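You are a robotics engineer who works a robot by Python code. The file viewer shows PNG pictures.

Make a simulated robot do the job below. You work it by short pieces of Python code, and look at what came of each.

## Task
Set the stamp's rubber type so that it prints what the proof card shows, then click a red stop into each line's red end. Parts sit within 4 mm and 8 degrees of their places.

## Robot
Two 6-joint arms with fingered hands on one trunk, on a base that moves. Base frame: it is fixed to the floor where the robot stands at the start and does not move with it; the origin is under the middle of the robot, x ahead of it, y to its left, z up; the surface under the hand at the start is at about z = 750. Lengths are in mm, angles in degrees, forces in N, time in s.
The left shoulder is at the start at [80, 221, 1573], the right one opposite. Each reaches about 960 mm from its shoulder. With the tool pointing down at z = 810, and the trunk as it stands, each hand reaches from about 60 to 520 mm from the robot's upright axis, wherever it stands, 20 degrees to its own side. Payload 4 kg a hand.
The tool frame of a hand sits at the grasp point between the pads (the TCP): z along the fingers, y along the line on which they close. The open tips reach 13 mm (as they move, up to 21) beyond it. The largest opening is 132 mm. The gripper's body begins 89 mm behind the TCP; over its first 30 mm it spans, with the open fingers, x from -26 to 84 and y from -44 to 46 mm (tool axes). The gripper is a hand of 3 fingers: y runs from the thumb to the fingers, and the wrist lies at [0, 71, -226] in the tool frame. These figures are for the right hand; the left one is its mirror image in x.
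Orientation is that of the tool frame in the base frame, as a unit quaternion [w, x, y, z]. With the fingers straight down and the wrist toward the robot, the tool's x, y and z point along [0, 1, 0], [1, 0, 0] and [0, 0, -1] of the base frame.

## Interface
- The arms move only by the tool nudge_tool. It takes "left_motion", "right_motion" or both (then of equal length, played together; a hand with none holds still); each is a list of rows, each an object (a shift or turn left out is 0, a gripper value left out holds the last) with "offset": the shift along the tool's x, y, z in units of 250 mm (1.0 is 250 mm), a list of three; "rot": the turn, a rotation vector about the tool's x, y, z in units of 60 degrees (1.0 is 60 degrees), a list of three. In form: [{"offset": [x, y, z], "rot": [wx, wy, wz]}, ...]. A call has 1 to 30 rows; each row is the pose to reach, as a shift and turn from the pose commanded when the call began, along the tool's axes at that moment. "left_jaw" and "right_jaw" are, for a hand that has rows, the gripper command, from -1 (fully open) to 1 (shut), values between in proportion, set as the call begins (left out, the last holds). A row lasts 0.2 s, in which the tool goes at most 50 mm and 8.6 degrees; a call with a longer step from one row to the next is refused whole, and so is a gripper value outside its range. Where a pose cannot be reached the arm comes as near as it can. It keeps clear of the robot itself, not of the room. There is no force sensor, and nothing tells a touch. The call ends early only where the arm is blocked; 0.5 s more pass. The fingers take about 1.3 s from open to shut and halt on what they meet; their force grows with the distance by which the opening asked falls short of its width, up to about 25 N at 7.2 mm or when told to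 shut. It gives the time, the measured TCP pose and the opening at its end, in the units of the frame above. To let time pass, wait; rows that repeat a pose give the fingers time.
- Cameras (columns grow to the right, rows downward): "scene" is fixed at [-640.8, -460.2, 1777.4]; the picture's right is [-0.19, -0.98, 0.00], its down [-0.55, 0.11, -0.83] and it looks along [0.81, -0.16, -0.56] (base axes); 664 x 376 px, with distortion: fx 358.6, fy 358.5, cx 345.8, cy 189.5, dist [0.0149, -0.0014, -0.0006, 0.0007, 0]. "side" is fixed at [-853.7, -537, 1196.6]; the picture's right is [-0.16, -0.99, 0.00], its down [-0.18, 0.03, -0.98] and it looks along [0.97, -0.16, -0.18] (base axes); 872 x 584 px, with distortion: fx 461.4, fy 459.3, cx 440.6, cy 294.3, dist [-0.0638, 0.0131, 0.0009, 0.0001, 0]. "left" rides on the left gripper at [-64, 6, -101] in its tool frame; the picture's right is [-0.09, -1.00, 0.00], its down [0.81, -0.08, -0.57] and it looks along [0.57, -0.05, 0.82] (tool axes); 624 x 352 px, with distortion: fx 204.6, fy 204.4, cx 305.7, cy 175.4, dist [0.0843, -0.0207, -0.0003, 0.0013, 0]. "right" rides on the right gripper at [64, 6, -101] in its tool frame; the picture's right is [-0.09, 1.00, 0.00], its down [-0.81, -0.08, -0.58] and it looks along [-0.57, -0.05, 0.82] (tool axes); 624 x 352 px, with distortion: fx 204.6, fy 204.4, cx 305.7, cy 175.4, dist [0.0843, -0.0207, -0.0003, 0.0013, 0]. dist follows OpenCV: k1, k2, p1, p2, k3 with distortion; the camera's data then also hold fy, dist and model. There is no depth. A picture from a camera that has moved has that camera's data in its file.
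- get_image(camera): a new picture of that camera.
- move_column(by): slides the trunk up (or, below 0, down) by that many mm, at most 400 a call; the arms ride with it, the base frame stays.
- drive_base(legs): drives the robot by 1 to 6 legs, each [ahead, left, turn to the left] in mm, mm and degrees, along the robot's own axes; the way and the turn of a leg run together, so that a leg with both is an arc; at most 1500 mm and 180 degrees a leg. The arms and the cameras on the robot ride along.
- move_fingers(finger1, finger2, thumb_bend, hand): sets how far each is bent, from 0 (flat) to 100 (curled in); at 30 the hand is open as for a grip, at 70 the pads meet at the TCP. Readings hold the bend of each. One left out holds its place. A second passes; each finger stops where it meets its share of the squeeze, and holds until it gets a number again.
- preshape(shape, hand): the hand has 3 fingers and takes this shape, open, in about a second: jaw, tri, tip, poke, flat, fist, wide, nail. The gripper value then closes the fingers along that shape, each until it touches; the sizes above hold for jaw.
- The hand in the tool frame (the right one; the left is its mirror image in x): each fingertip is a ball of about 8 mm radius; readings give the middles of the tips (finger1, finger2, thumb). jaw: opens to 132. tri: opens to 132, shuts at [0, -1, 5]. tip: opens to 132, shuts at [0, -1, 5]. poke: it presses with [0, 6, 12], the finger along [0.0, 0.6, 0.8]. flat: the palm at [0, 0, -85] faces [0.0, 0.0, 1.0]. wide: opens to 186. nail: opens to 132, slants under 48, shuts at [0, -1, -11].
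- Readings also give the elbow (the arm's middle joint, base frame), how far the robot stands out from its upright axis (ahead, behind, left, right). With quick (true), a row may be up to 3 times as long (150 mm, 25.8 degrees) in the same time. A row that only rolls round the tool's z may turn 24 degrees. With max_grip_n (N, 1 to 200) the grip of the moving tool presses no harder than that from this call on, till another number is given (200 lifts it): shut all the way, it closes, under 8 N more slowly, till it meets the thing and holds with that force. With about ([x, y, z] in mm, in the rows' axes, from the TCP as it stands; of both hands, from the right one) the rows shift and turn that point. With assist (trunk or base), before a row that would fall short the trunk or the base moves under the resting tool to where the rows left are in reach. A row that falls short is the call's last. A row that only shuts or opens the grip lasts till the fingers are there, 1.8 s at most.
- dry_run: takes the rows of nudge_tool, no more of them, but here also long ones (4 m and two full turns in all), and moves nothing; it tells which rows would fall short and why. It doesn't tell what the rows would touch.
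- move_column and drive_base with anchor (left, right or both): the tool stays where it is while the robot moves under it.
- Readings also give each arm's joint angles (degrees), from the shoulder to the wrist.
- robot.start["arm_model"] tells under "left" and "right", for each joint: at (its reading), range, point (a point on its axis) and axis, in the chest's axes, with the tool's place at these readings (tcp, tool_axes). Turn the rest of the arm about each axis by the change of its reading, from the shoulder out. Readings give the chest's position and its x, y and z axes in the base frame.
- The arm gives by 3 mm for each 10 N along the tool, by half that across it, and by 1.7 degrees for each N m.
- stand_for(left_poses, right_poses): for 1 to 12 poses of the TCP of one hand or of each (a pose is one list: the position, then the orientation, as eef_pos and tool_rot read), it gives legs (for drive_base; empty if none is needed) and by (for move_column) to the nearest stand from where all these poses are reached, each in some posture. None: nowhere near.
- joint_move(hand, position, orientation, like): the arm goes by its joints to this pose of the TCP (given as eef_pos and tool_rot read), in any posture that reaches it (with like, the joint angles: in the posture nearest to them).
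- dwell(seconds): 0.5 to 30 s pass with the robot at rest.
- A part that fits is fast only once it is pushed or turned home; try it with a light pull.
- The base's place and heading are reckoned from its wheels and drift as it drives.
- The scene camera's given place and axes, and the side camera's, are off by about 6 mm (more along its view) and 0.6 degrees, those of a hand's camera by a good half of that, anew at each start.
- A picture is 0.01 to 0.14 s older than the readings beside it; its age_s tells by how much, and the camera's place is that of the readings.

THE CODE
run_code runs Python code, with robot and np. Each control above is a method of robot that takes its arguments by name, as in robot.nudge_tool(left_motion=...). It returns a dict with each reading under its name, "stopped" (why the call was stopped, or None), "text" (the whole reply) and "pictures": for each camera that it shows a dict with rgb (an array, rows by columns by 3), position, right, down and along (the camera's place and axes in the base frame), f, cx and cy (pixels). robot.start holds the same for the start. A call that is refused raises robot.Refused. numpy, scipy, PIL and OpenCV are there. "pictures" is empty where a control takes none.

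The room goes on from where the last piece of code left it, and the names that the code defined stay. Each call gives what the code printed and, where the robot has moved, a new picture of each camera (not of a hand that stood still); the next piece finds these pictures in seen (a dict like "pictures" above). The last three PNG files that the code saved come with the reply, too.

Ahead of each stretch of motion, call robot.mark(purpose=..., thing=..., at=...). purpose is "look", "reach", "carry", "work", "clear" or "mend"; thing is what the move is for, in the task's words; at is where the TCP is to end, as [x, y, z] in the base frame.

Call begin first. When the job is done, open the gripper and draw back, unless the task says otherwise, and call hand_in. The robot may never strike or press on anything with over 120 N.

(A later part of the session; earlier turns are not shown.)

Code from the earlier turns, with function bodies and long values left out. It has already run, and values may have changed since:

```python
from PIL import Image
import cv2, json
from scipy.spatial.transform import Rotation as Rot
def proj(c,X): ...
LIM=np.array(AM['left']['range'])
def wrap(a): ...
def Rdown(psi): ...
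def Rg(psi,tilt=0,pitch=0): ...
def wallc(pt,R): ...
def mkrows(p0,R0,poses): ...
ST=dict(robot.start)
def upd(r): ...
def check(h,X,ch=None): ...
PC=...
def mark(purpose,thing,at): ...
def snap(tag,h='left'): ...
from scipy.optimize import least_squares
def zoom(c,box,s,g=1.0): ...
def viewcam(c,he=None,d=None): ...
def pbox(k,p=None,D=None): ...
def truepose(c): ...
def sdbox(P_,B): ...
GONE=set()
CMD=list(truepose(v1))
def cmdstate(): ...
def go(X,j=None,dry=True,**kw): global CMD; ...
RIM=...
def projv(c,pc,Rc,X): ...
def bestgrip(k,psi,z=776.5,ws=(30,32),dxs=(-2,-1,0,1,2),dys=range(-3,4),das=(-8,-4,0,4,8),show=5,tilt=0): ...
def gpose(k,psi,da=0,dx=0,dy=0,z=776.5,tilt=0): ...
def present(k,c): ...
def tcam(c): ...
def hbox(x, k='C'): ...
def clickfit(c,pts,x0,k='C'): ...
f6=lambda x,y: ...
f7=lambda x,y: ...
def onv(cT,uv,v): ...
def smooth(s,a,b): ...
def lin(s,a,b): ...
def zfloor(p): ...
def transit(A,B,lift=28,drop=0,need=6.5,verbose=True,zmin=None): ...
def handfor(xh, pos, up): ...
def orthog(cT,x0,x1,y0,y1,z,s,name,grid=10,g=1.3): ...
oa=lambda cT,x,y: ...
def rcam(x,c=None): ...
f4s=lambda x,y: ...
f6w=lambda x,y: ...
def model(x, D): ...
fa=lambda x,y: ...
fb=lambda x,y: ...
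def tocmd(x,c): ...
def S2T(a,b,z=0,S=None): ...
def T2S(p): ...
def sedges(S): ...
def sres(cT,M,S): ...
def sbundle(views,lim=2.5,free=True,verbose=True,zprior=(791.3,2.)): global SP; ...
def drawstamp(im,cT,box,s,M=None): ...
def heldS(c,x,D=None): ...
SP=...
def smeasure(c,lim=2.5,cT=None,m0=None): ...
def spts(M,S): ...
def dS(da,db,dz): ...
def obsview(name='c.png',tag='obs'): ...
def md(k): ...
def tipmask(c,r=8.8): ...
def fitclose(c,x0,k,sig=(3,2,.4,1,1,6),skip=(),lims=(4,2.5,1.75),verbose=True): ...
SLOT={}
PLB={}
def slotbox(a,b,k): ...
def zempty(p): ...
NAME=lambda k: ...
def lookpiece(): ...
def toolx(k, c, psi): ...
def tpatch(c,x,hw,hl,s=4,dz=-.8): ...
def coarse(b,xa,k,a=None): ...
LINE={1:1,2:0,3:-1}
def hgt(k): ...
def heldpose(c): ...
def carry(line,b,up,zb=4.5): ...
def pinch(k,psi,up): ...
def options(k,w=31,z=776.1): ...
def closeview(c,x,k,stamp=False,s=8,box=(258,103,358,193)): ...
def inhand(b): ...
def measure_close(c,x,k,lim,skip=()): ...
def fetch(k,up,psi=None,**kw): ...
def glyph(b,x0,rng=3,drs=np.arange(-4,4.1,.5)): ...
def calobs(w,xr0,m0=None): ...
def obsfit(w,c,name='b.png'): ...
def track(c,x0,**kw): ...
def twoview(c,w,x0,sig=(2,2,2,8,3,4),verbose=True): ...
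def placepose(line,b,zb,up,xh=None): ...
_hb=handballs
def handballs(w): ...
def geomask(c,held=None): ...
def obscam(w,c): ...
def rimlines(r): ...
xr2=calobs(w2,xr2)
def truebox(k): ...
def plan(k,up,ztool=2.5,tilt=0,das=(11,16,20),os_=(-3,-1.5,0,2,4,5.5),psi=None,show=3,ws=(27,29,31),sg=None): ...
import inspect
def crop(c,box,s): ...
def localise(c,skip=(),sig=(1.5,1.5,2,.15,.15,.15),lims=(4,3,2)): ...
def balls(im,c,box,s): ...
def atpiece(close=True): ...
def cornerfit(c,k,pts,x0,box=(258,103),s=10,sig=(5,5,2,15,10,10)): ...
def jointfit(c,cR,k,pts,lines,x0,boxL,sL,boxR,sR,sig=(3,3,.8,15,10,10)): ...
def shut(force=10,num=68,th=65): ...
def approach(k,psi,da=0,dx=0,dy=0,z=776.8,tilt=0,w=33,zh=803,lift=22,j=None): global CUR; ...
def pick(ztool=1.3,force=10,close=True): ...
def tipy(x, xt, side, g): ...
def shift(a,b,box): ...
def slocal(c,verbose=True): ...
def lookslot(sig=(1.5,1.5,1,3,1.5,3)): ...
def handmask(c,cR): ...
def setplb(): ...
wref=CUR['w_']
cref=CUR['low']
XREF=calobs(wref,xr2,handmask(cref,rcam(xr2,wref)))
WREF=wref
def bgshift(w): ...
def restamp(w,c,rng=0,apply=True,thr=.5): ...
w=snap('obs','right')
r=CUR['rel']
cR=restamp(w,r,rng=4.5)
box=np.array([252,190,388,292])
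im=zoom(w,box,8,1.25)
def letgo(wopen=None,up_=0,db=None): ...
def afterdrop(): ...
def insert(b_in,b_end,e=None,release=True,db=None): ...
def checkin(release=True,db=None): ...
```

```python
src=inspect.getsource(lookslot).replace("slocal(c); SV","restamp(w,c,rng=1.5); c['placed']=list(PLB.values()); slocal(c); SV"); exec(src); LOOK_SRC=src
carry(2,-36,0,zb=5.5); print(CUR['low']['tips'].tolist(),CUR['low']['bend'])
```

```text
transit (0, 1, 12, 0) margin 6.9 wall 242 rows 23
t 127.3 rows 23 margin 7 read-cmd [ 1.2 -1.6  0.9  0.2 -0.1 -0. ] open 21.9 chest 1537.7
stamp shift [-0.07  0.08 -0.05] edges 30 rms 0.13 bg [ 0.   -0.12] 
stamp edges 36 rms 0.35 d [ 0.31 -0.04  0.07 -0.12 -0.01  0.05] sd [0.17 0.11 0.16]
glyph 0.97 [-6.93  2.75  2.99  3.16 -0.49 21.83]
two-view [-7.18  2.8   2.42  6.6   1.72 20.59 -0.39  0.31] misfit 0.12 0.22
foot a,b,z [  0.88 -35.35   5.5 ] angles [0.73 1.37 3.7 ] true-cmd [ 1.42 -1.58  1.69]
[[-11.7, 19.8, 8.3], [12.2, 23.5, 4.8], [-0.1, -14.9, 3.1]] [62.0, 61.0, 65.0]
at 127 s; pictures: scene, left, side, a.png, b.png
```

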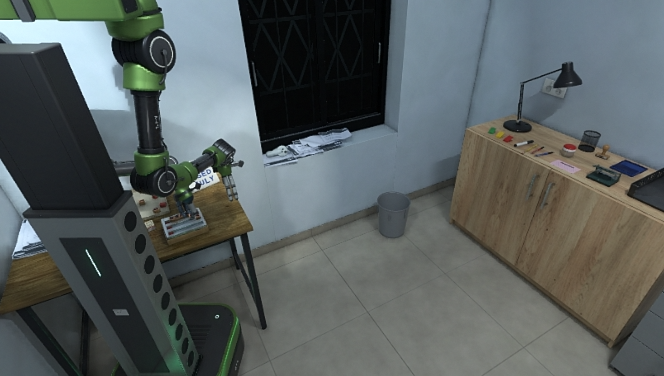

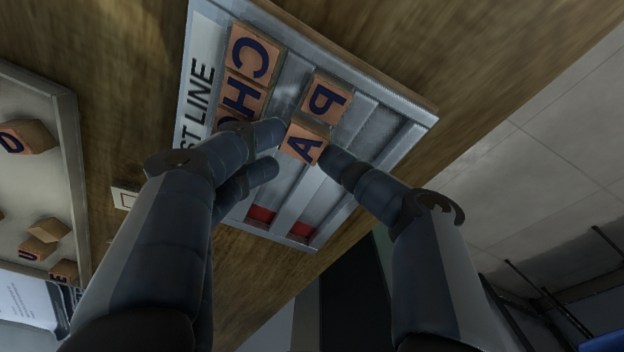

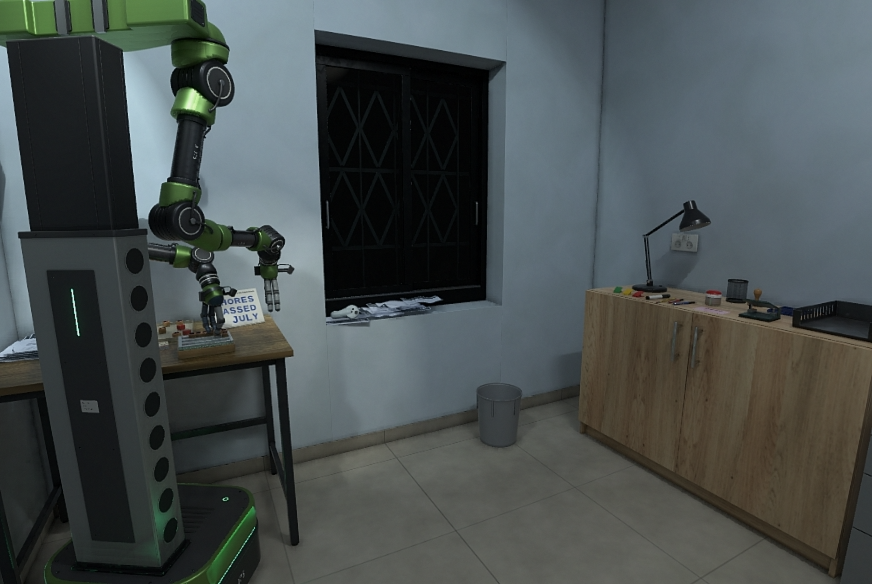

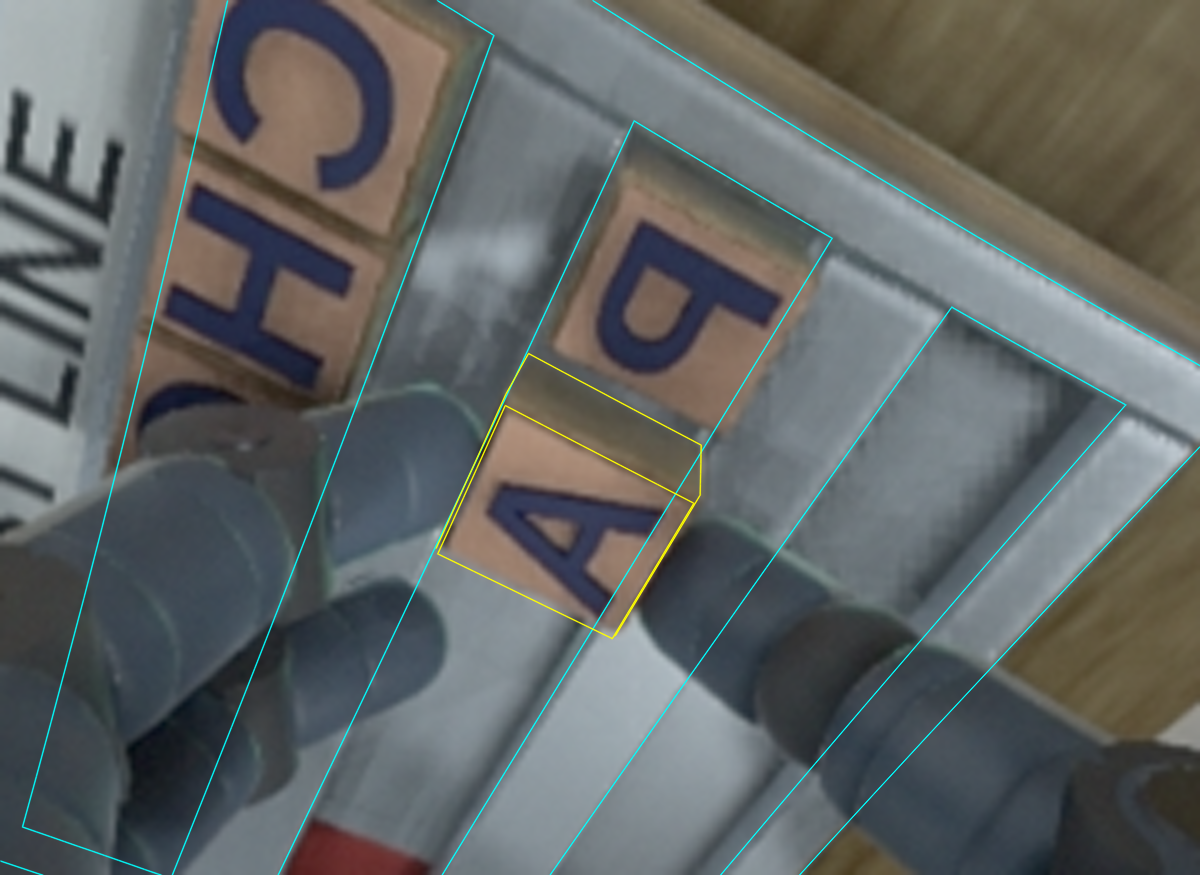

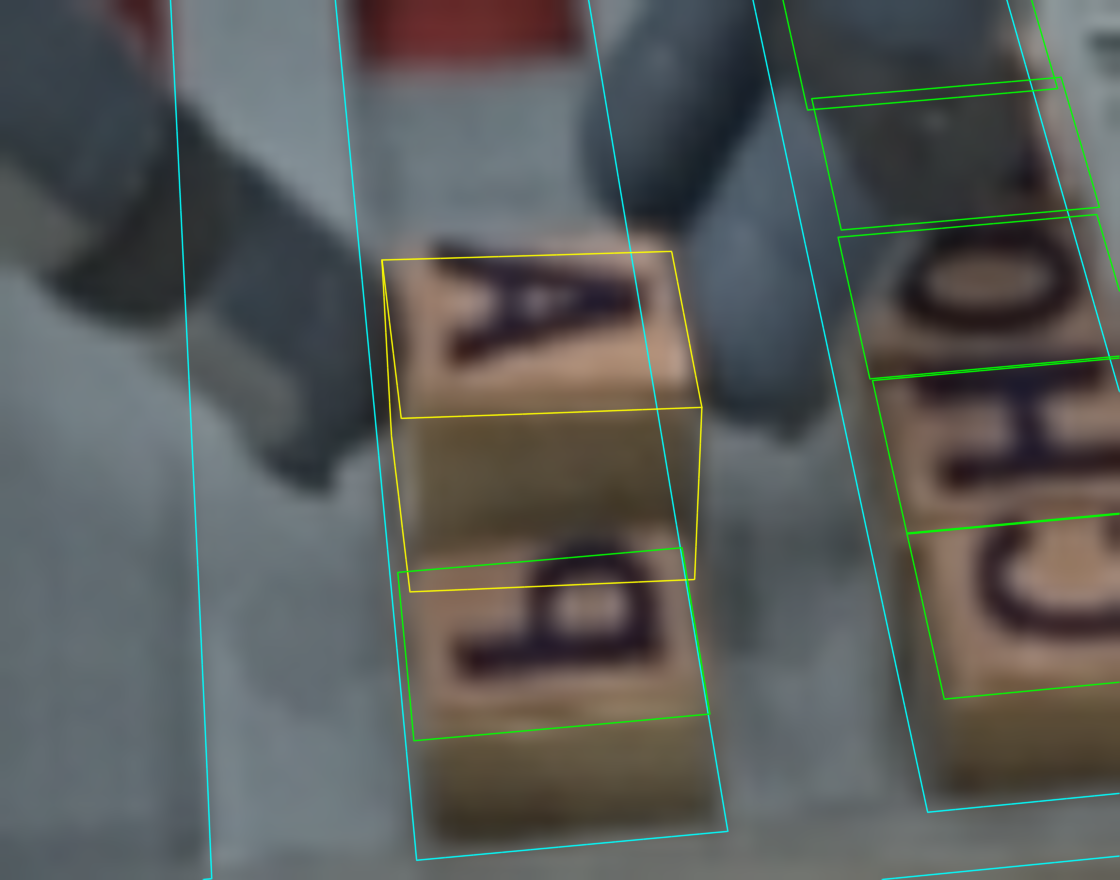

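```python
insert(-36.3,-39.9,e=2.3)
```

```text
t 128.5 rows 5 margin 49 read-cmd [ 0.3 -1.1  0.8  0.3 -0.2  0.1] open 21.8 chest 1537.7
glyph 0.97 [-7.12  2.65  2.4   6.6   1.72 20.63]
two-view [-7.09  2.72  2.53  8.48  3.2  20.23 -0.18  0.35] misfit 0.12 0.28
slip [ 0.1 -0.1  0.1  1.9  1.5 -0.4] foot [ -1.13 -39.42  -2.36] angles [0.53 1.02 2.21]
NOT RELEASED
at 129 s; pictures: scene, left, side, c.png, a.png
```

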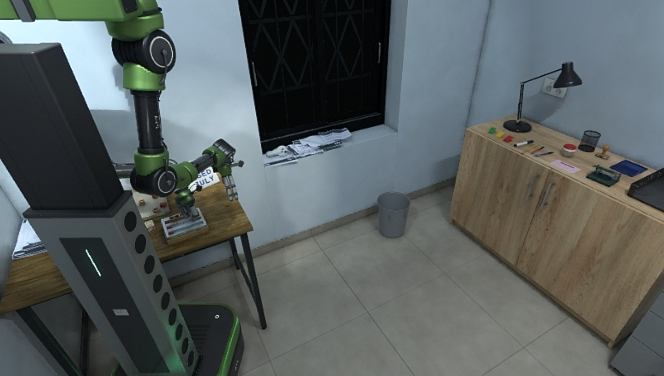

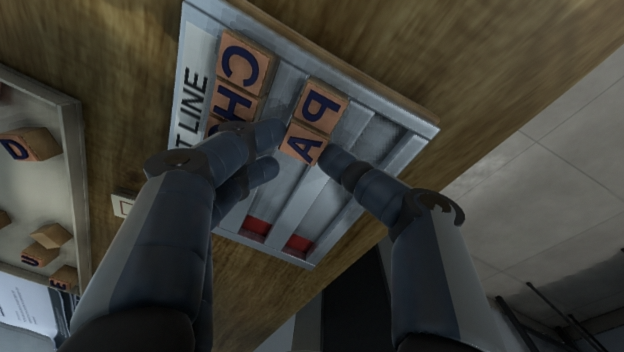

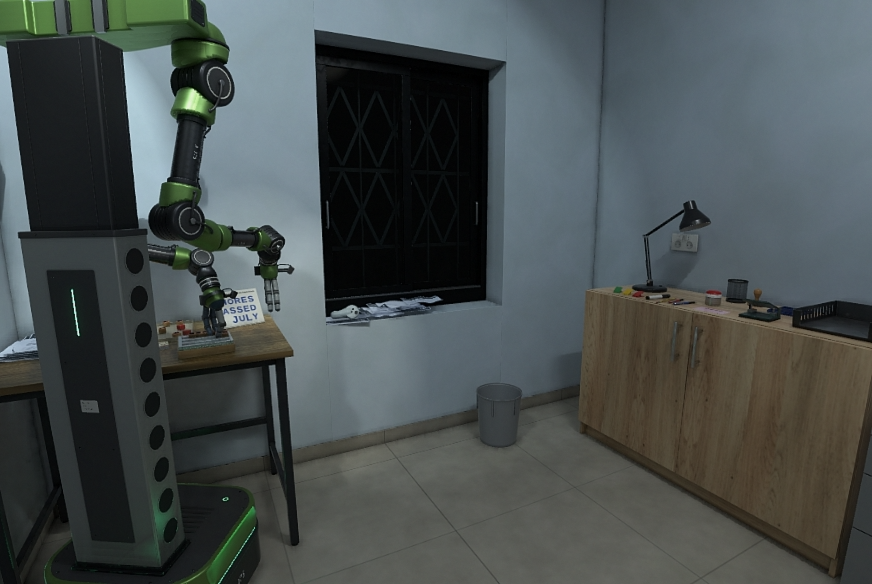

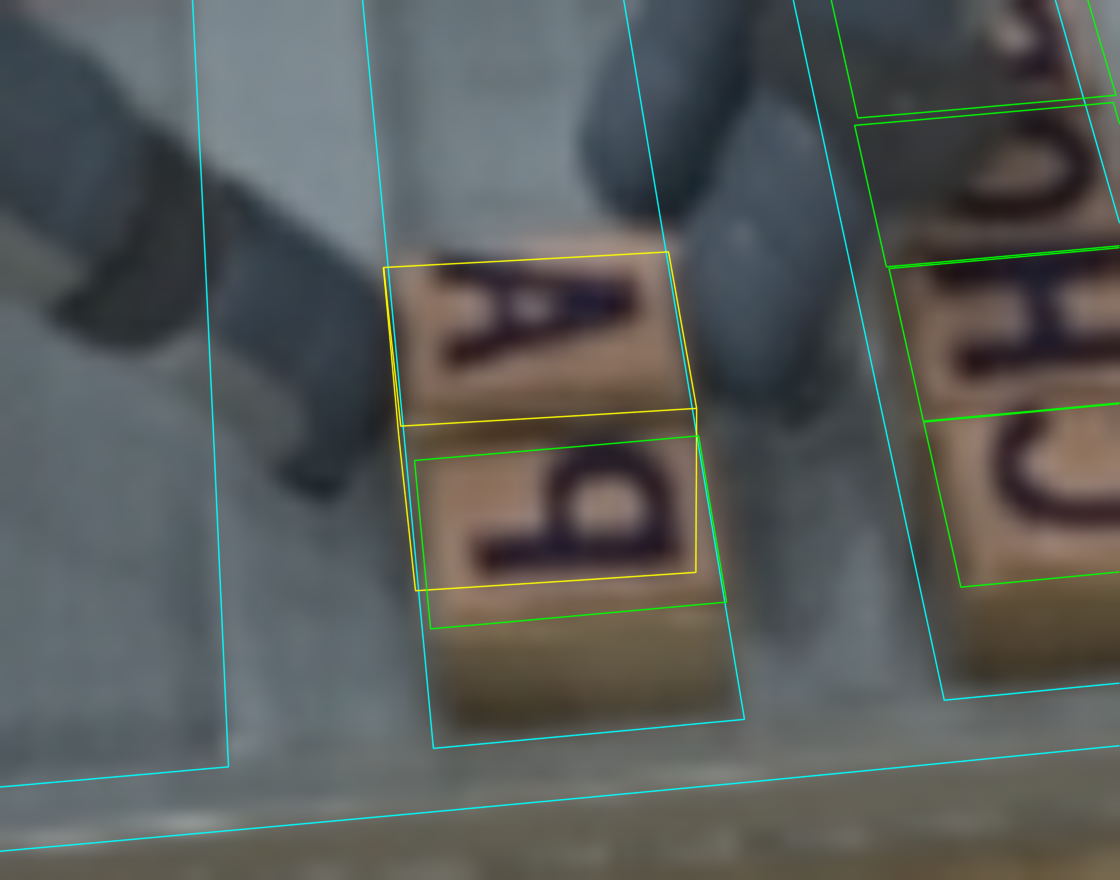

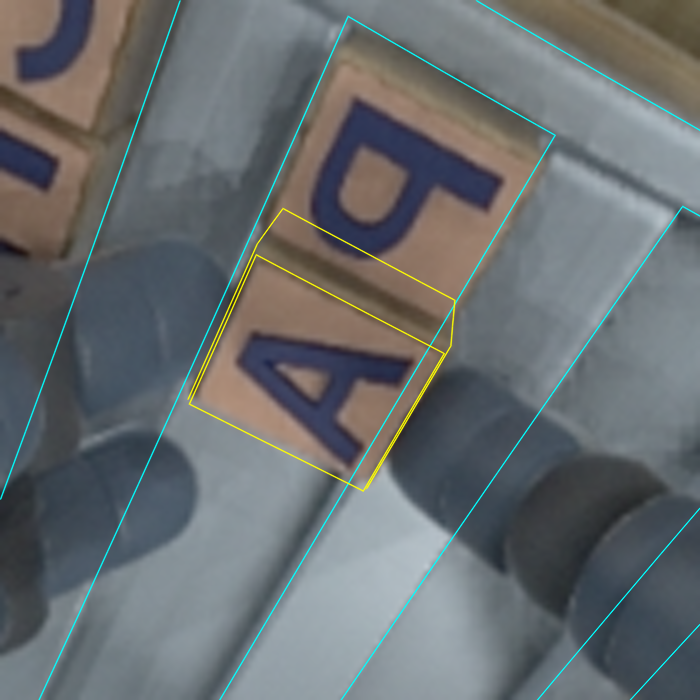

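```python
im=letgo(); obsview(); Image.fromarray(im).save('a.png')
```

```text
release [62.0, 61.0, 65.0] {'finger1': 60.7, 'thumb_bend': 61.5}
t 129.8 [[-12.0, 24.4, 6.2], [12.2, 23.5, 4.8], [0.1, -24.1, 4.2]] [60.0, 61.0, 60.0]
stamp shift [-0.09 -0.18 -0.02] edges 30 rms 0.13 bg [0. 0.] 
glyph 0.97 [-6.24  3.16  6.86  6.48  1.83 20.27]
two-view [-5.81  3.27  7.6   6.5   2.63 20.11 -0.23  0.46] misfit 0.13 0.26
set at a,b,top [  0.36 -38.46  11.57] angles [0.74 0.74 0.17]
at 130 s; pictures: scene, left, side, c.png, a.png
```

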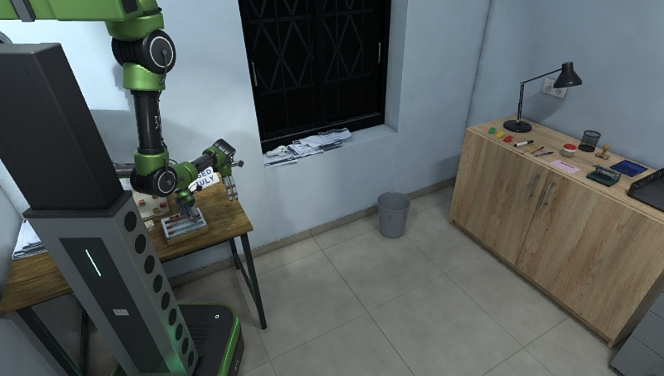

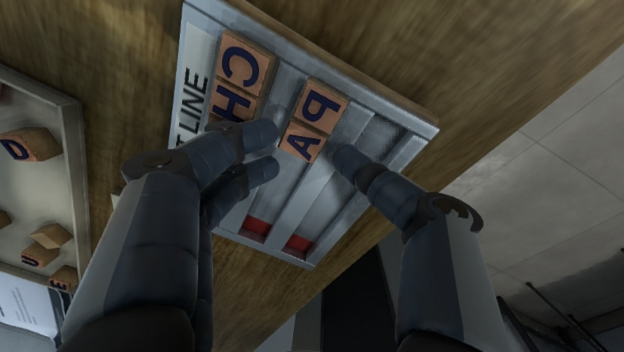

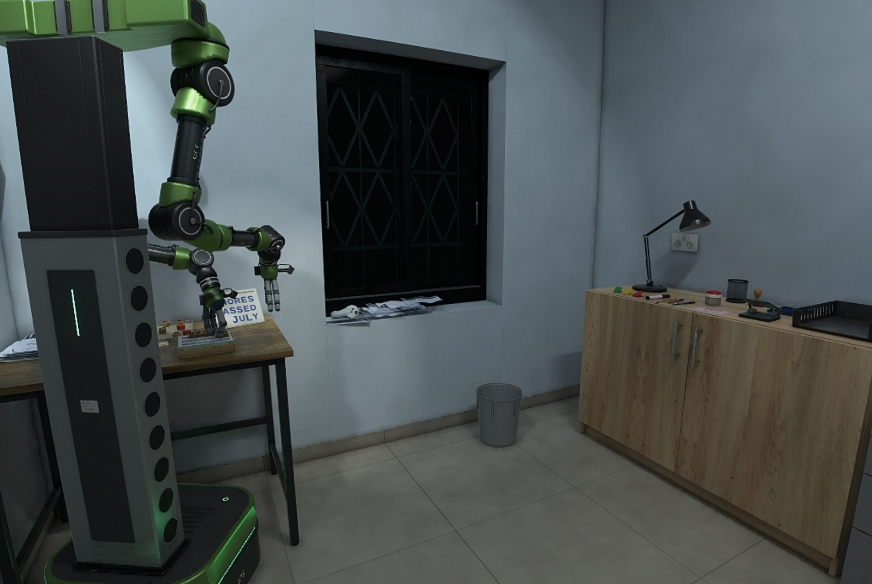

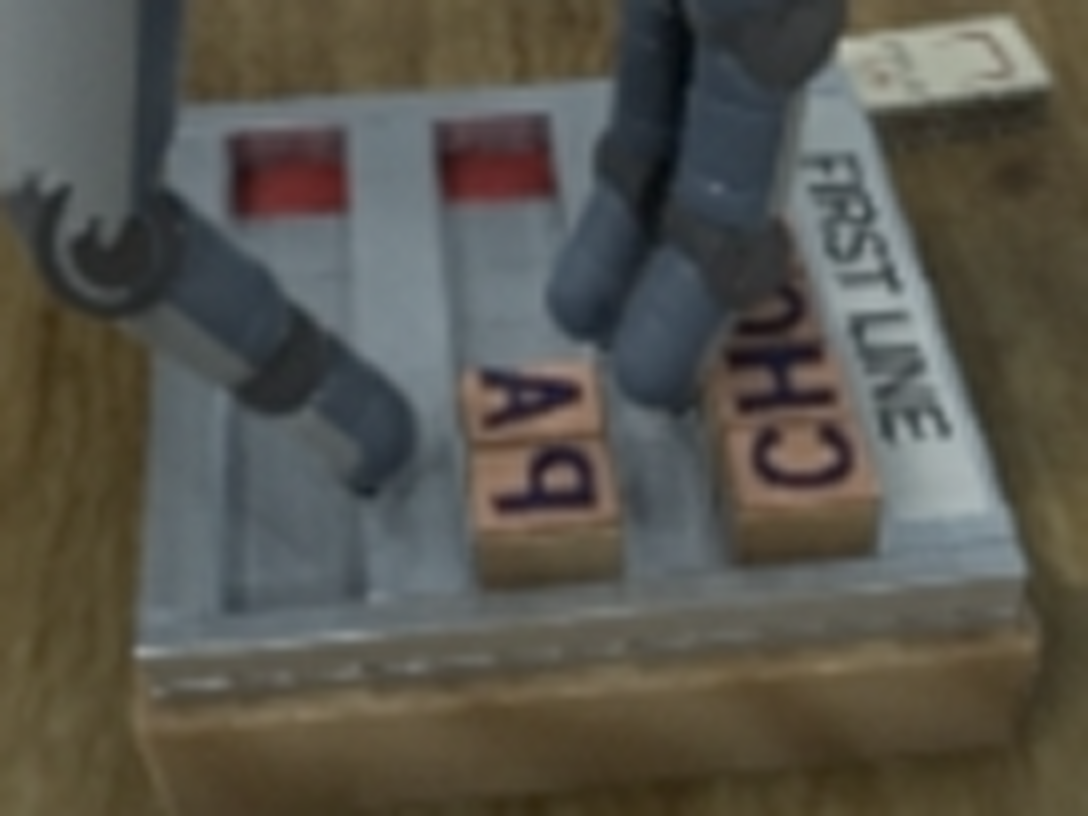

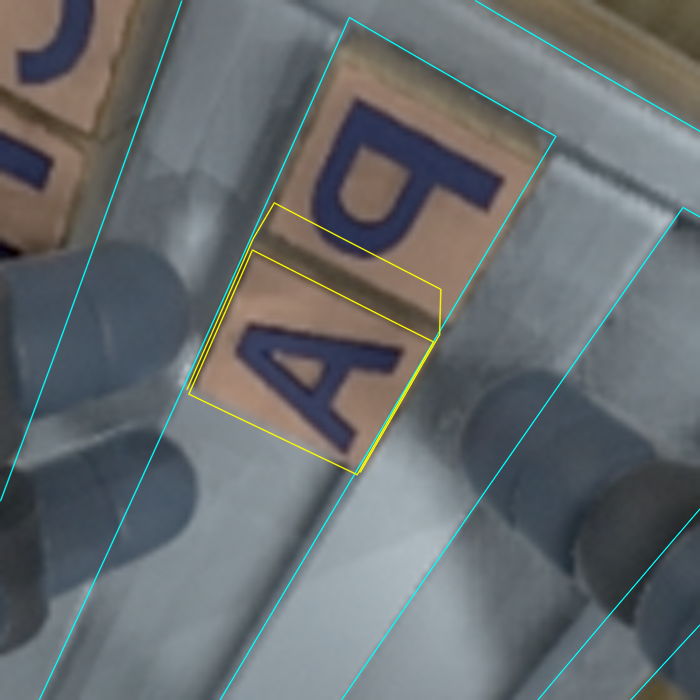

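```python
def letgo(wopen=None,up_=0,db=None):
    k=CUR['k']; ln,up=CUR['line'],CUR['up']
    mark('clear',NAME(k),cmdstate()+[0,0,22,0,0,0])
    fi=1 if CUR['da']<0 else 0; bd=ST['left_bend']; T=ST['left_fingertips']; tight=1. if ln>1 else 3
    d1,d2=db or ((4,tight) if up!=0 else (tight,4))
    nf=min(60+(24.6-T[fi][1]-d1)/1.66,bd[fi]-.4); nt=min(60+(T[2][1]-d2+24.6)/1.77,bd[2]-.4)
    kw={'finger%d'%(fi+1):round(float(nf),1),'thumb_bend':round(float(nt),1)}; print('release',bd,T,kw)
    upd(robot.move_fingers(hand='left',**kw)); print('t',ST['clock'],ST['left_fingertips'],ST['left_bend'])
    return afterdrop()
def plan2(k,up,sg,ztool=2.3,das=(10,14,18,22,26),os_=(-6,-4.5,-3,-1.5,0,1.5,3,4.5,6),ws=(27,29,31),psi=None,show=3,tilts=(0,)):
    u,v,a=PC[k]
    if psi is None: psi=-50+wrap(a+up+50)
    Bs={j:truebox(j) for j in PC if j not in GONE and np.hypot(PC[j][0]-u,PC[j][1]-v)<80}; Bs.update(RIM); own=Bs.pop(k); z=pbox(k)[4,2]+ztool; out=[]
    for tilt in tilts:
      for da in das:
        for o in os_:
            dx=sg*(5.9+o)
            for w in ws:
                H=handballs(w)
                for dy in np.arange(-5,3.1,1):
                    G=gpose(k,psi,sg*da,dx,dy,z,tilt); Pn=G[:3]+H[:,:3]@Rg(*G[3:]).T
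                    d={j:(sdbox(Pn,B)-H[:,3]).min() for j,B in Bs.items()}; j=min(d,key=d.get); ow=(sdbox(Pn,own)-H[:,3]).min()
                    sc_=min(d[j],ow-.7,2.5)-.07*abs(da-18)-.12*abs(o)-.05*abs(dy+1.7)+.02*w-.03*abs(tilt)
                    out.append((sc_,dict(da=sg*da,dx=round(dx,1),dy=round(dy,1),w=w,ztool=ztool,tilt=tilt),j,round(d[j],1),round(ow,1),G))
    out.sort(key=lambda r:-r[0])
    for r in out[:show]: print(k,up,round(r[0],1),r[1],r[2],'open',r[3],'own',r[4],'psi',r[5][3].round(),'margin',check('left',[r[5]])[0].round(),'wall',round(wallc(r[5][:3],Rg(*r[5][3:]))))
    return out[0][1]
plan2('S2',-180,-1); plan2('S2',-180,1); plan2('S3',0,1); plan2('S3',0,-1)
print(PC['S2'],PC['S3'],PC['L'],PC['F'])
```

```text
S2 -180 1.0 {'da': -26, 'dx': 0.1, 'dy': np.float64(-4.0), 'w': 31, 'ztool': 2.3, 'tilt': 0} rimF open 1.7 own 2.7 psi -170.0 margin [36.] wall 50
S2 -180 0.9 {'da': -22, 'dx': 0.1, 'dy': np.float64(-4.0), 'w': 31, 'ztool': 2.3, 'tilt': 0} rimF open 1.5 own 2.1 psi -166.0 margin [43.] wall 54
S2 -180 0.7 {'da': -18, 'dx': -2.9, 'dy': np.float64(-5.0), 'w': 31, 'ztool': 2.3, 'tilt': 0} rimF open 0.7 own 1.3 psi -162.0 margin [44.] wall 60
S2 -180 -0.5 {'da': 18, 'dx': -0.1, 'dy': np.float64(-2.0), 'w': 27, 'ztool': 2.3, 'tilt': 0} rimF open -0.3 own 0.6 psi -126.0 margin [36.] wall 44
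S2 -180 -0.5 {'da': 14, 'dx': -0.1, 'dy': np.float64(2.0), 'w': 31, 'ztool': 2.3, 'tilt': 0} rimF open 0.0 own 1.6 psi -130.0 margin [38.] wall 51
S2 -180 -0.6 {'da': 26, 'dx': -0.1, 'dy': np.float64(-3.0), 'w': 27, 'ztool': 2.3, 'tilt': 0} L open 0.2 own 1.9 psi -118.0 margin [34.] wall 35
S3 0 1.3 {'da': 26, 'dx': -0.1, 'dy': np.float64(-1.0), 'w': 31, 'ztool': 2.3, 'tilt': 0} rimF open 2.0 own 2.9 psi -128.0 margin [42.] wall 53
S3 0 1.3 {'da': 22, 'dx': -0.1, 'dy': np.float64(0.0), 'w': 31, 'ztool': 2.3, 'tilt': 0} rimF open 1.8 own 2.5 psi -132.0 margin [43.] wall 58
S3 0 1.2 {'da': 18, 'dx': -0.1, 'dy': np.float64(0.0), 'w': 29, 'ztool': 2.3, 'tilt': 0} rimF open 1.5 own 2.2 psi -136.0 margin [44.] wall 61
S3 0 0.6 {'da': -10, 'dx': -10.4, 'dy': np.float64(0.0), 'w': 27, 'ztool': 2.3, 'tilt': 0} rimF open 1.4 own 2.0 psi -164.0 margin [27.] wall 71
S3 0 0.6 {'da': -18, 'dx': -11.9, 'dy': np.float64(-1.0), 'w': 27, 'ztool': 2.3, 'tilt': 0} rimF open 0.8 own 2.2 psi -172.0 margin [9.] wall 62
S3 0 0.6 {'da': -18, 'dx': -8.9, 'dy': np.float64(0.0), 'w': 27, 'ztool': 2.3, 'tilt': 0} rimF open 0.6 own 1.2 psi -172.0 margin [10.] wall 61
[np.float64(1070.9408555469288), np.float64(35.04121671739902), np.float64(36.32489133466863)] [np.float64(1064.6398678753678), np.float64(107.81992760608144), np.float64(-153.8487846129302)] [np.float64(1069.9143847590715), np.float64(-16.298935686823427), np.float64(143.23929898404597)] [np.float64(1003.9517120747196), np.float64(38.62445701995066), np.float64(-89.64947264575842)]
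at 130 s; pictures: none, as the robot has not moved
```

```python
def plan2(k,up,sg,ztool=2.3,das=(10,14,18,22,26),os_=(-6,-4.5,-3,-1.5,0,1.5,3,4.5,6),ws=(27,29,31),psi=None,show=3,tilts=(0,),dys=np.arange(-4,4.1,1)):
    u,v,a=PC[k]
    if psi is None: psi=-50+wrap(a+up+50)
    Bs={j:truebox(j) for j in PC if j not in GONE and np.hypot(PC[j][0]-u,PC[j][1]-v)<80}; Bs.update(RIM); own=Bs.pop(k); z=pbox(k)[4,2]+ztool; out=[]
    HH={w:np.vstack([handballs(w)]+[h[np.abs(h[:,0]-12*sg)>1] for h in (handballs(w-4),handballs(w-8),handballs(19))]) for w in ws}
    for tilt in tilts:
      for da in das:
        for o in os_:
            dx=sg*(5.9+o)
            for w in ws:
                H=HH[w]; n0=len(handballs(w))
                for dy in dys:
                    G=gpose(k,psi,sg*da,dx,dy,z,tilt); Pn=G[:3]+H[:,:3]@Rg(*G[3:]).T
                    d={j:(sdbox(Pn,B)-H[:,3]).min() for j,B in Bs.items()}; j=min(d,key=d.get); ow=(sdbox(Pn[:n0],own)-H[:n0,3]).min()
                    sc_=min(d[j],ow-.7,2.5)-.07*abs(da-18)-.12*abs(o)-.05*abs(dy+1.7)+.02*w-.03*abs(tilt)
                    out.append((sc_,dict(da=sg*da,dx=round(dx,1),dy=round(float(dy),1),w=w,ztool=ztool,tilt=tilt),j,round(d[j],1),round(ow,1),G))
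    out.sort(key=lambda r:-r[0])
    for r in out[:show]: print(k,up,round(r[0],1),r[1],r[2],'swept',r[3],'own',r[4],'psi',r[5][3].round(),'margin',check('left',[r[5]])[0].round(),'wall',round(wallc(r[5][:3],Rg(*r[5][3:]))))
    return out[0][1]
plan2('S2',-180,-1,show=5); plan2('S2',-180,1); plan2('S3',0,1,show=5)
```

```text
S2 -180 -0.3 {'da': -18, 'dx': -11.9, 'dy': 0.0, 'w': 27, 'ztool': 2.3, 'tilt': 0} rimF swept -0.1 own 1.2 psi -162.0 margin [46.] wall 69
S2 -180 -0.4 {'da': -10, 'dx': -11.9, 'dy': 0.0, 'w': 27, 'ztool': 2.3, 'tilt': 0} rimF swept 0.5 own 2.0 psi -154.0 margin [45.] wall 75
S2 -180 -0.4 {'da': -14, 'dx': -11.9, 'dy': 0.0, 'w': 27, 'ztool': 2.3, 'tilt': 0} rimF swept 0.1 own 1.6 psi -158.0 margin [45.] wall 73
S2 -180 -0.4 {'da': -18, 'dx': -11.9, 'dy': 1.0, 'w': 29, 'ztool': 2.3, 'tilt': 0} rimF swept -0.1 own 1.2 psi -162.0 margin [46.] wall 70
S2 -180 -0.4 {'da': -10, 'dx': -11.9, 'dy': 1.0, 'w': 29, 'ztool': 2.3, 'tilt': 0} rimF swept 0.4 own 1.9 psi -154.0 margin [45.] wall 76
S2 -180 -0.5 {'da': 18, 'dx': -0.1, 'dy': -2.0, 'w': 27, 'ztool': 2.3, 'tilt': 0} rimF swept -0.3 own 0.6 psi -126.0 margin [36.] wall 44
S2 -180 -0.5 {'da': 14, 'dx': -0.1, 'dy': 2.0, 'w': 31, 'ztool': 2.3, 'tilt': 0} rimF swept 0.0 own 1.6 psi -130.0 margin [38.] wall 51
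S2 -180 -0.6 {'da': 26, 'dx': -0.1, 'dy': -3.0, 'w': 27, 'ztool': 2.3, 'tilt': 0} L swept 0.2 own 1.9 psi -118.0 margin [34.] wall 35
S3 0 1.3 {'da': 26, 'dx': -0.1, 'dy': -1.0, 'w': 31, 'ztool': 2.3, 'tilt': 0} rimF swept 2.0 own 2.9 psi -128.0 margin [42.] wall 53
S3 0 1.3 {'da': 22, 'dx': -0.1, 'dy': 0.0, 'w': 31, 'ztool': 2.3, 'tilt': 0} rimF swept 1.8 own 2.5 psi -132.0 margin [43.] wall 58
S3 0 1.2 {'da': 18, 'dx': -0.1, 'dy': 0.0, 'w': 29, 'ztool': 2.3, 'tilt': 0} rimF swept 1.5 own 2.2 psi -136.0 margin [44.] wall 61
S3 0 1.2 {'da': 18, 'dx': -0.1, 'dy': 1.0, 'w': 31, 'ztool': 2.3, 'tilt': 0} rimF swept 1.6 own 2.1 psi -136.0 margin [44.] wall 62
S3 0 1.1 {'da': 26, 'dx': -0.1, 'dy': -2.0, 'w': 29, 'ztool': 2.3, 'tilt': 0} rimF swept 1.8 own 2.8 psi -128.0 margin [42.] wall 52
at 130 s; pictures: none, as the robot has not moved
```

```python
fetch('S2',-180,da=-17,dx=-11.6,dy=1.0,w=27,ztool=2.0)
```

```text
planned [1063.26   43.79  776.55 -160.68    0.      0.  ] ('rimF', -0.0)
transit (0, 1, 6, 0) margin 6.7 wall 71 rows 27
NOT RUN [48. 45. 40. 34. 28. 22. 18. 13. 10.  8.  7.  7.  8.  9. 10. 12. 15. 19. 23. 29. 34. 41. 48. 55. 54. 51. 45.] left hand would fall short: row 27 (row 27: joint 6 at its end (1 is at the shoulder); short by 1.0 mm and 34.0 degrees; another posture of the arm reaches the last pose; with assist the robot looks for a place from which the rows are in reach)
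left fingertips at the last pose, as now bent (base fra
Traceback (most recent call last):
  File "code106", line 2, in <module>
    fetch('S2',-180,da=-17,dx=-11.6,dy=1.0,w=27,ztool=2.0)
    ~~~~~^^^^^^^^^^^^^^^^^^^^^^^^^^^^^^^^^^^^^^^^^^^^^^^^^
  File "code57", line 12, in fetch
    approach(k,psi,**a)
    ~~~~~~~~^^^^^^^^^^^
  File "code91", line 12, in approach
    go(transit(cmdstate(),Hh,lift=lift,zmin=zempty),j=j)
    ~~^^^^^^^^^^^^^^^^^^^^^^^^^^^^^^^^^^^^^^^^^^^^^^^^^^
  File "code25", line 30, in go
    if 'would fall short' in d['text']: print('NOT RUN',m.round(),d['text'][:300]); raise RuntimeError('short')
                                                                                    ^^^^^^^^^^^^^^^^^^^^^^^^^^^
RuntimeError: short
at 130 s; pictures: scene, side
```

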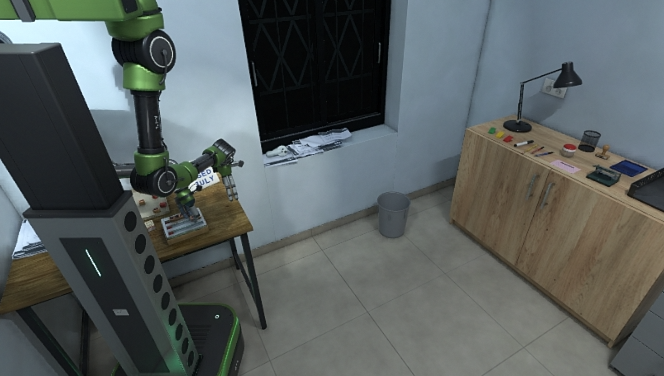

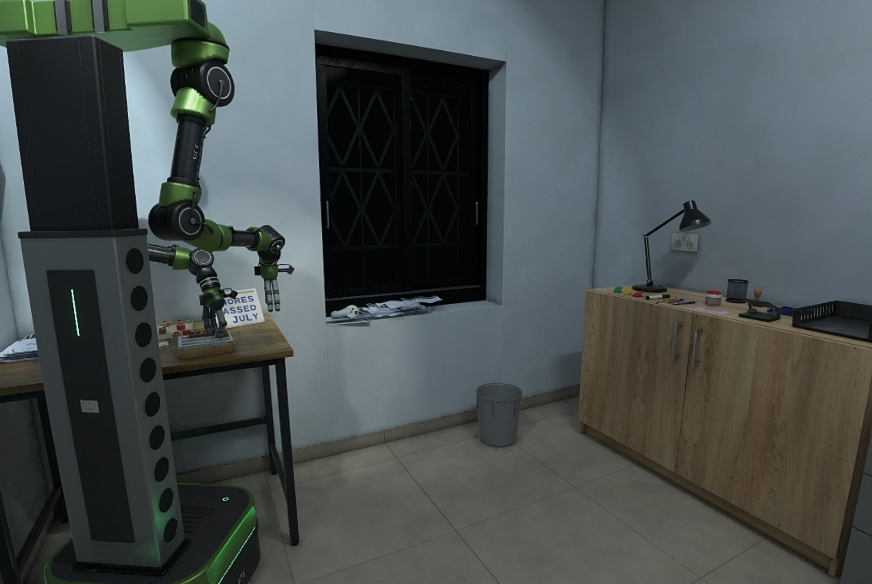

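```python
print(LIM)
G=gpose('S2',CUR['psi'],CUR['da'],CUR['dx'],CUR['dy'],CUR['z'],0); Hh=G.copy(); Hh[2]=803
X=transit(cmdstate(),Hh,lift=22,zmin=zempty); m,q=check('left',X)
print(np.c_[X,q,m].round(0)[::2])
def dry(X): 
    t=robot.dry_run(left_motion=mkrows(*CMD,[(x[:3],Rg(*x[3:6])) for x in X[:30]]))['text']; return t
print(dry(X)); print(dry(X[:-1])); print(ST['left_joint angles'])
```

```text
[[-107.  107.]
 [ -66.  124.]
 [   0.    0.]
 [   2.  147.]
 [-164.  164.]
 [-115.  115.]
 [-172.  172.]]
transit (0, 1, 6, 0) margin 6.7 wall 71 rows 27
[[ 656. -257.  814.   23.   -3.   -6.  -55.   -3.    0.   79.   35.  -67.   96.   48.]
 [ 673. -245.  829.   15.   -3.   -6.  -52.   -4.    0.   83.   35.  -75.   88.   40.]
 [ 706. -220.  829.    0.   -2.   -6.  -45.   -5.    0.   84.   33.  -87.   70.   28.]
 [ 740. -195.  829.  -15.   -2.   -7.  -39.   -5.    0.   85.   28.  -97.   53.   18.]
 [ 773. -171.  829.  -30.   -2.   -9.  -34.   -6.    0.   86.   19. -105.   34.   10.]
 [ 806. -146.  824.  -45.   -2.   -9.  -29.   -6.    0.   85.    9. -108.   14.    7.]
 [ 840. -121.  809.  -60.   -1.   -9.  -23.   -5.    0.   81.   -3. -107.   -8.    8.]
 [ 873.  -97.  804.  -75.   -1.   -8.  -18.   -4.    0.   79.  -14. -105.  -27.   10.]
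 [ 906.  -72.  804.  -90.   -1.   -6.  -14.   -3.    0.   77.  -24. -100.  -45.   15.]
 [ 939.  -48.  804. -105.   -1.   -4.  -10.   -3.    0.   77.  -33.  -92.  -62.   23.]
 [ 973.  -23.  803. -120.   -1.   -2.   -5.   -3.    0.   77.  -39.  -81.  -77.   34.]
 [1006.    1.  803. -135.   -0.   -1.    1.   -3.    0.   77.  -41.  -67.  -92.   48.]
 [1039.   26.  803. -150.   -0.   -0.    9.   -3.    0.   76.  -39.  -53. -110.   54.]
 [1063.   44.  803. -161.    0.   -0.   14.   -2.    0.   75.  -33.  -43. -127.   45.]]
left hand would fall short: row 27 (row 27: joint 6 at its end (1 is at the shoulder); short by 1.0 mm and 34.0 degrees; another posture of the arm reaches the last pose; with assist the robot looks for a place from which the rows are in reach)
left fingertips at the last pose, as now bent (base frame): [[968.0, 374.0, 798.0], [983.0, 355.0, 799.0], [1013.0, 394.0, 800.0]]
every row is in reach
left fingertips at the last pose, as now bent (base frame): [[962.0, 363.0, 798.0], [979.0, 346.0, 799.0], [1006.0, 386.0, 800.0]]
[-56.0, -2.7, 0.0, 78.2, 34.7, -65.1, 96.0]
at 130 s; pictures: scene, side
```

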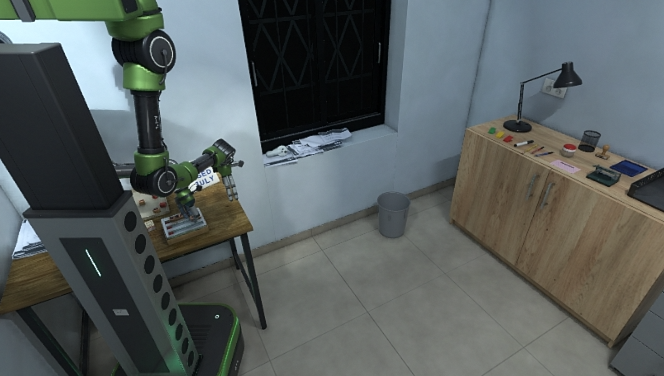

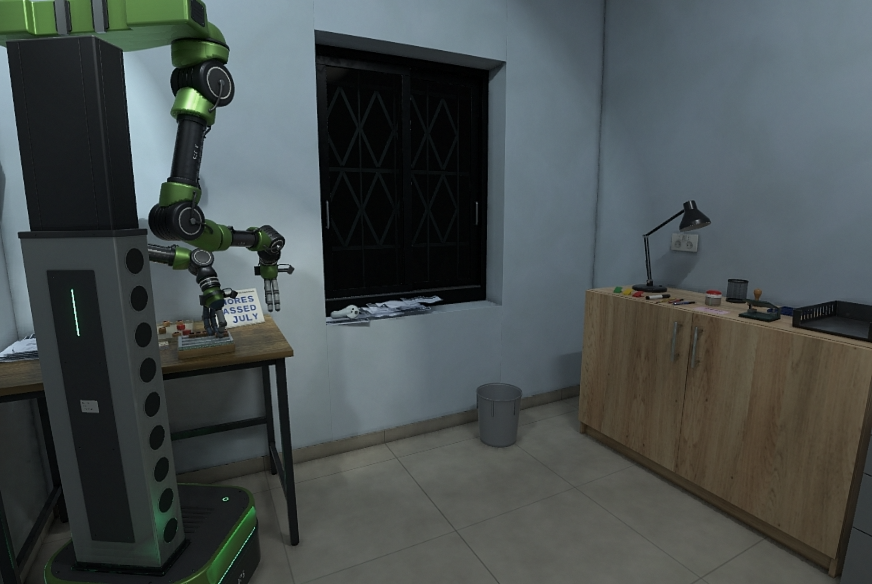

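```python
_mk=mkrows
def mkrows(*a):
    rows=_mk(*a); prev=np.zeros(3)
    for r_ in rows:
        v_=np.array(r_['rot'],float); n_=np.linalg.norm(v_)
        if n_>1.5:
            alt=v_-6*v_/n_
            if np.linalg.norm(alt-prev)<np.linalg.norm(v_-prev): v_=alt
        r_['rot']=[float(t) for t in v_]; prev=v_
    return rows
print(dry(X))
fetch('S2',-180,da=-17,dx=-11.6,dy=1.0,w=27,ztool=2.0)
```

```text
every row is in reach
left fingertips at the last pose, as now bent (base frame): [[968.0, 374.0, 798.0], [983.0, 355.0, 799.0], [1013.0, 394.0, 800.0]]
planned [1063.26   43.79  776.55 -160.68    0.      0.  ] ('rimF', -0.0)
transit (0, 1, 6, 0) margin 6.7 wall 71 rows 27
t 135.8 rows 27 margin 7 read-cmd [-0.1  0.9  0.9 -0.  -0.1 -0.2] open 35.1 chest 1538.7
S2 moved [-0.   0.2  0.8] n 14 rms 0.4 true-cmd [ 0.5 -0.   1.1] d [ 0.31 -0.32 -0.2   0.07  0.13  0.1 ]
clearance ('rimF', 0.1)
t 137.1 rows 4 margin 45 read-cmd [-1.   1.4  1.   0.3 -0.1  0.1] open 26.4 chest 1538.8
{'S3': 10, 'J': 4, 'L': 13, 'Y': 14, 'r1': 11, 'r3': 4, 'F': 10, '7': 7, 'B': 10} d [ 0.25 -0.83  0.53  0.09 -0.04  0.02] p0 [1061.7   44.8  777.1] true [1062.    44.   777.6] sd [0.08 0.1  0.15 0.06 0.07 0.04]
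in hand [ 12.03  -3.37   3.43  -0.46   0.02 -16.6 ] n 32 rms 0.29
too high by 1.0
NOT CLOSED [ 11.37  -5.33   3.06  -0.5    0.03 -16.81]
at 137 s; pictures: scene, left, side, a.png
```

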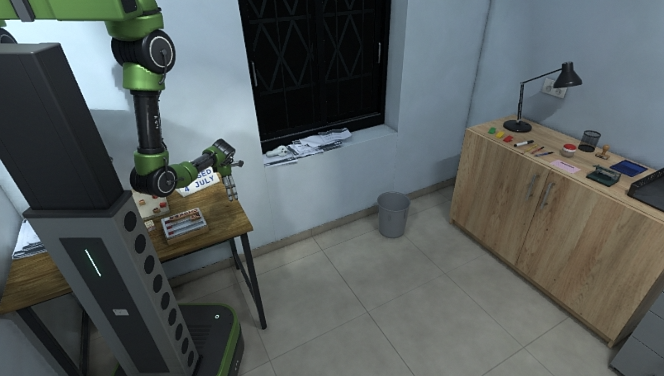

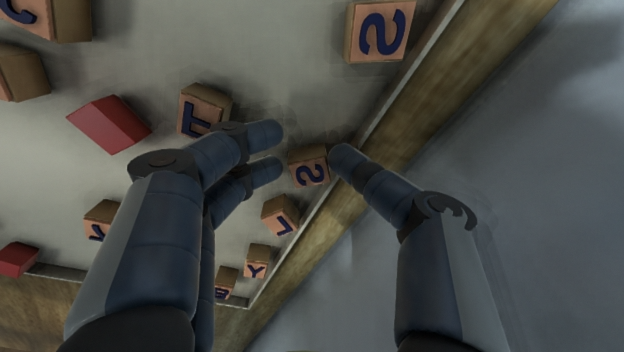

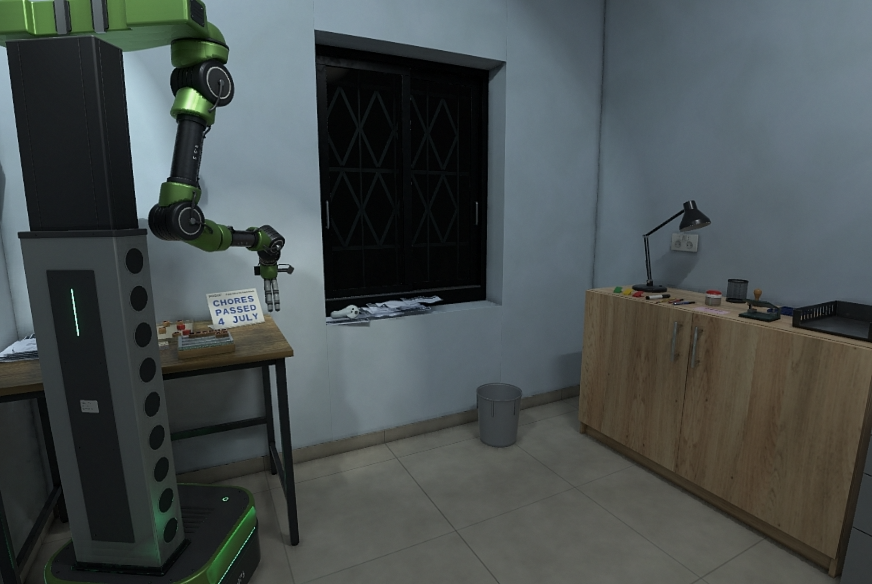

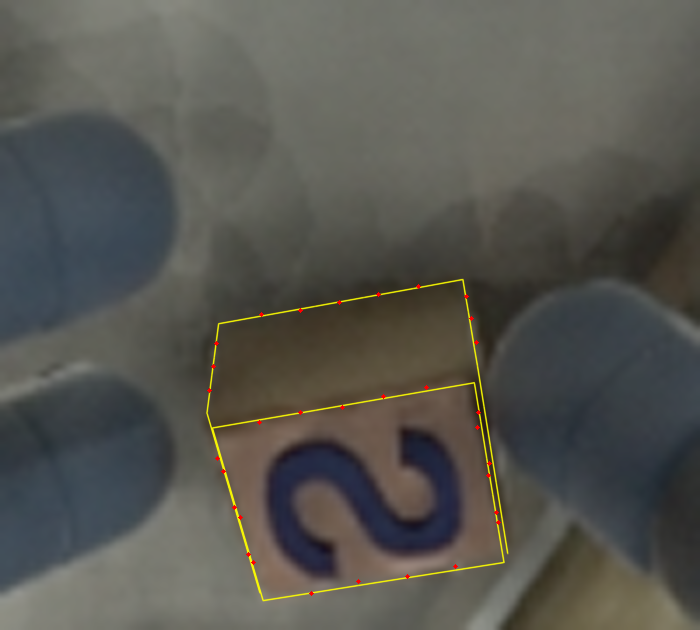

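```python
s0=cmdstate(); go(np.array([s0+[0,0,-1.3,0,0,0]]),dry=False)
k='S2'; a=snap('atS2b'); localise(a,(k,),sig=(1,1,1.2,.12,.12,.12),lims=(3,2)); x0=CUR['xa'].copy(); x0[2]=truepose(a)[0][2]-774.55; x0[3:5]=0
xa=fitclose(a,x0,k,sig=(2,2,.4,.3,.3,4)); CUR.update(xa=xa,at=a)
ims=[closeview(a,xa,k,s=7),shut(num=69,th=63.5)]; Image.fromarray(np.hstack(ims)).save('a.png')
```

```text
t 138.1 rows 1 margin 45 read-cmd [-1.5 -0.2  4.7  0.3 -0.1  0.2] open 25.6 chest 1538.0
{'S3': 10, 'J': 5, 'L': 13, 'Y': 14, 'r1': 10, 'r3': 4, 'F': 10, '7': 7, 'B': 11} d [ 0.54 -0.2  -0.98  0.08 -0.04 -0.01] p0 [1061.6   44.   778. ] true [1062.1   43.8  777. ] sd [0.08 0.09 0.15 0.06 0.07 0.04]
in hand [ 11.92  -2.86   2.55   0.02   0.16 -18.28] n 29 rms 0.33
t 139.5 [[-12.0, 21.7, 5.5], [12.0, 13.7, 7.1], [-0.9, -22.5, 3.2]] [62.0, 66.0, 60.0]
coarse 0.95 [ 13.25  -6.16   2.54   0.02   0.16 -17.28]
in hand [ 12.67  -5.93   2.34   1.25   0.29 -18.94] n 27 rms 0.33
at 140 s; pictures: scene, left, side, a.png
```

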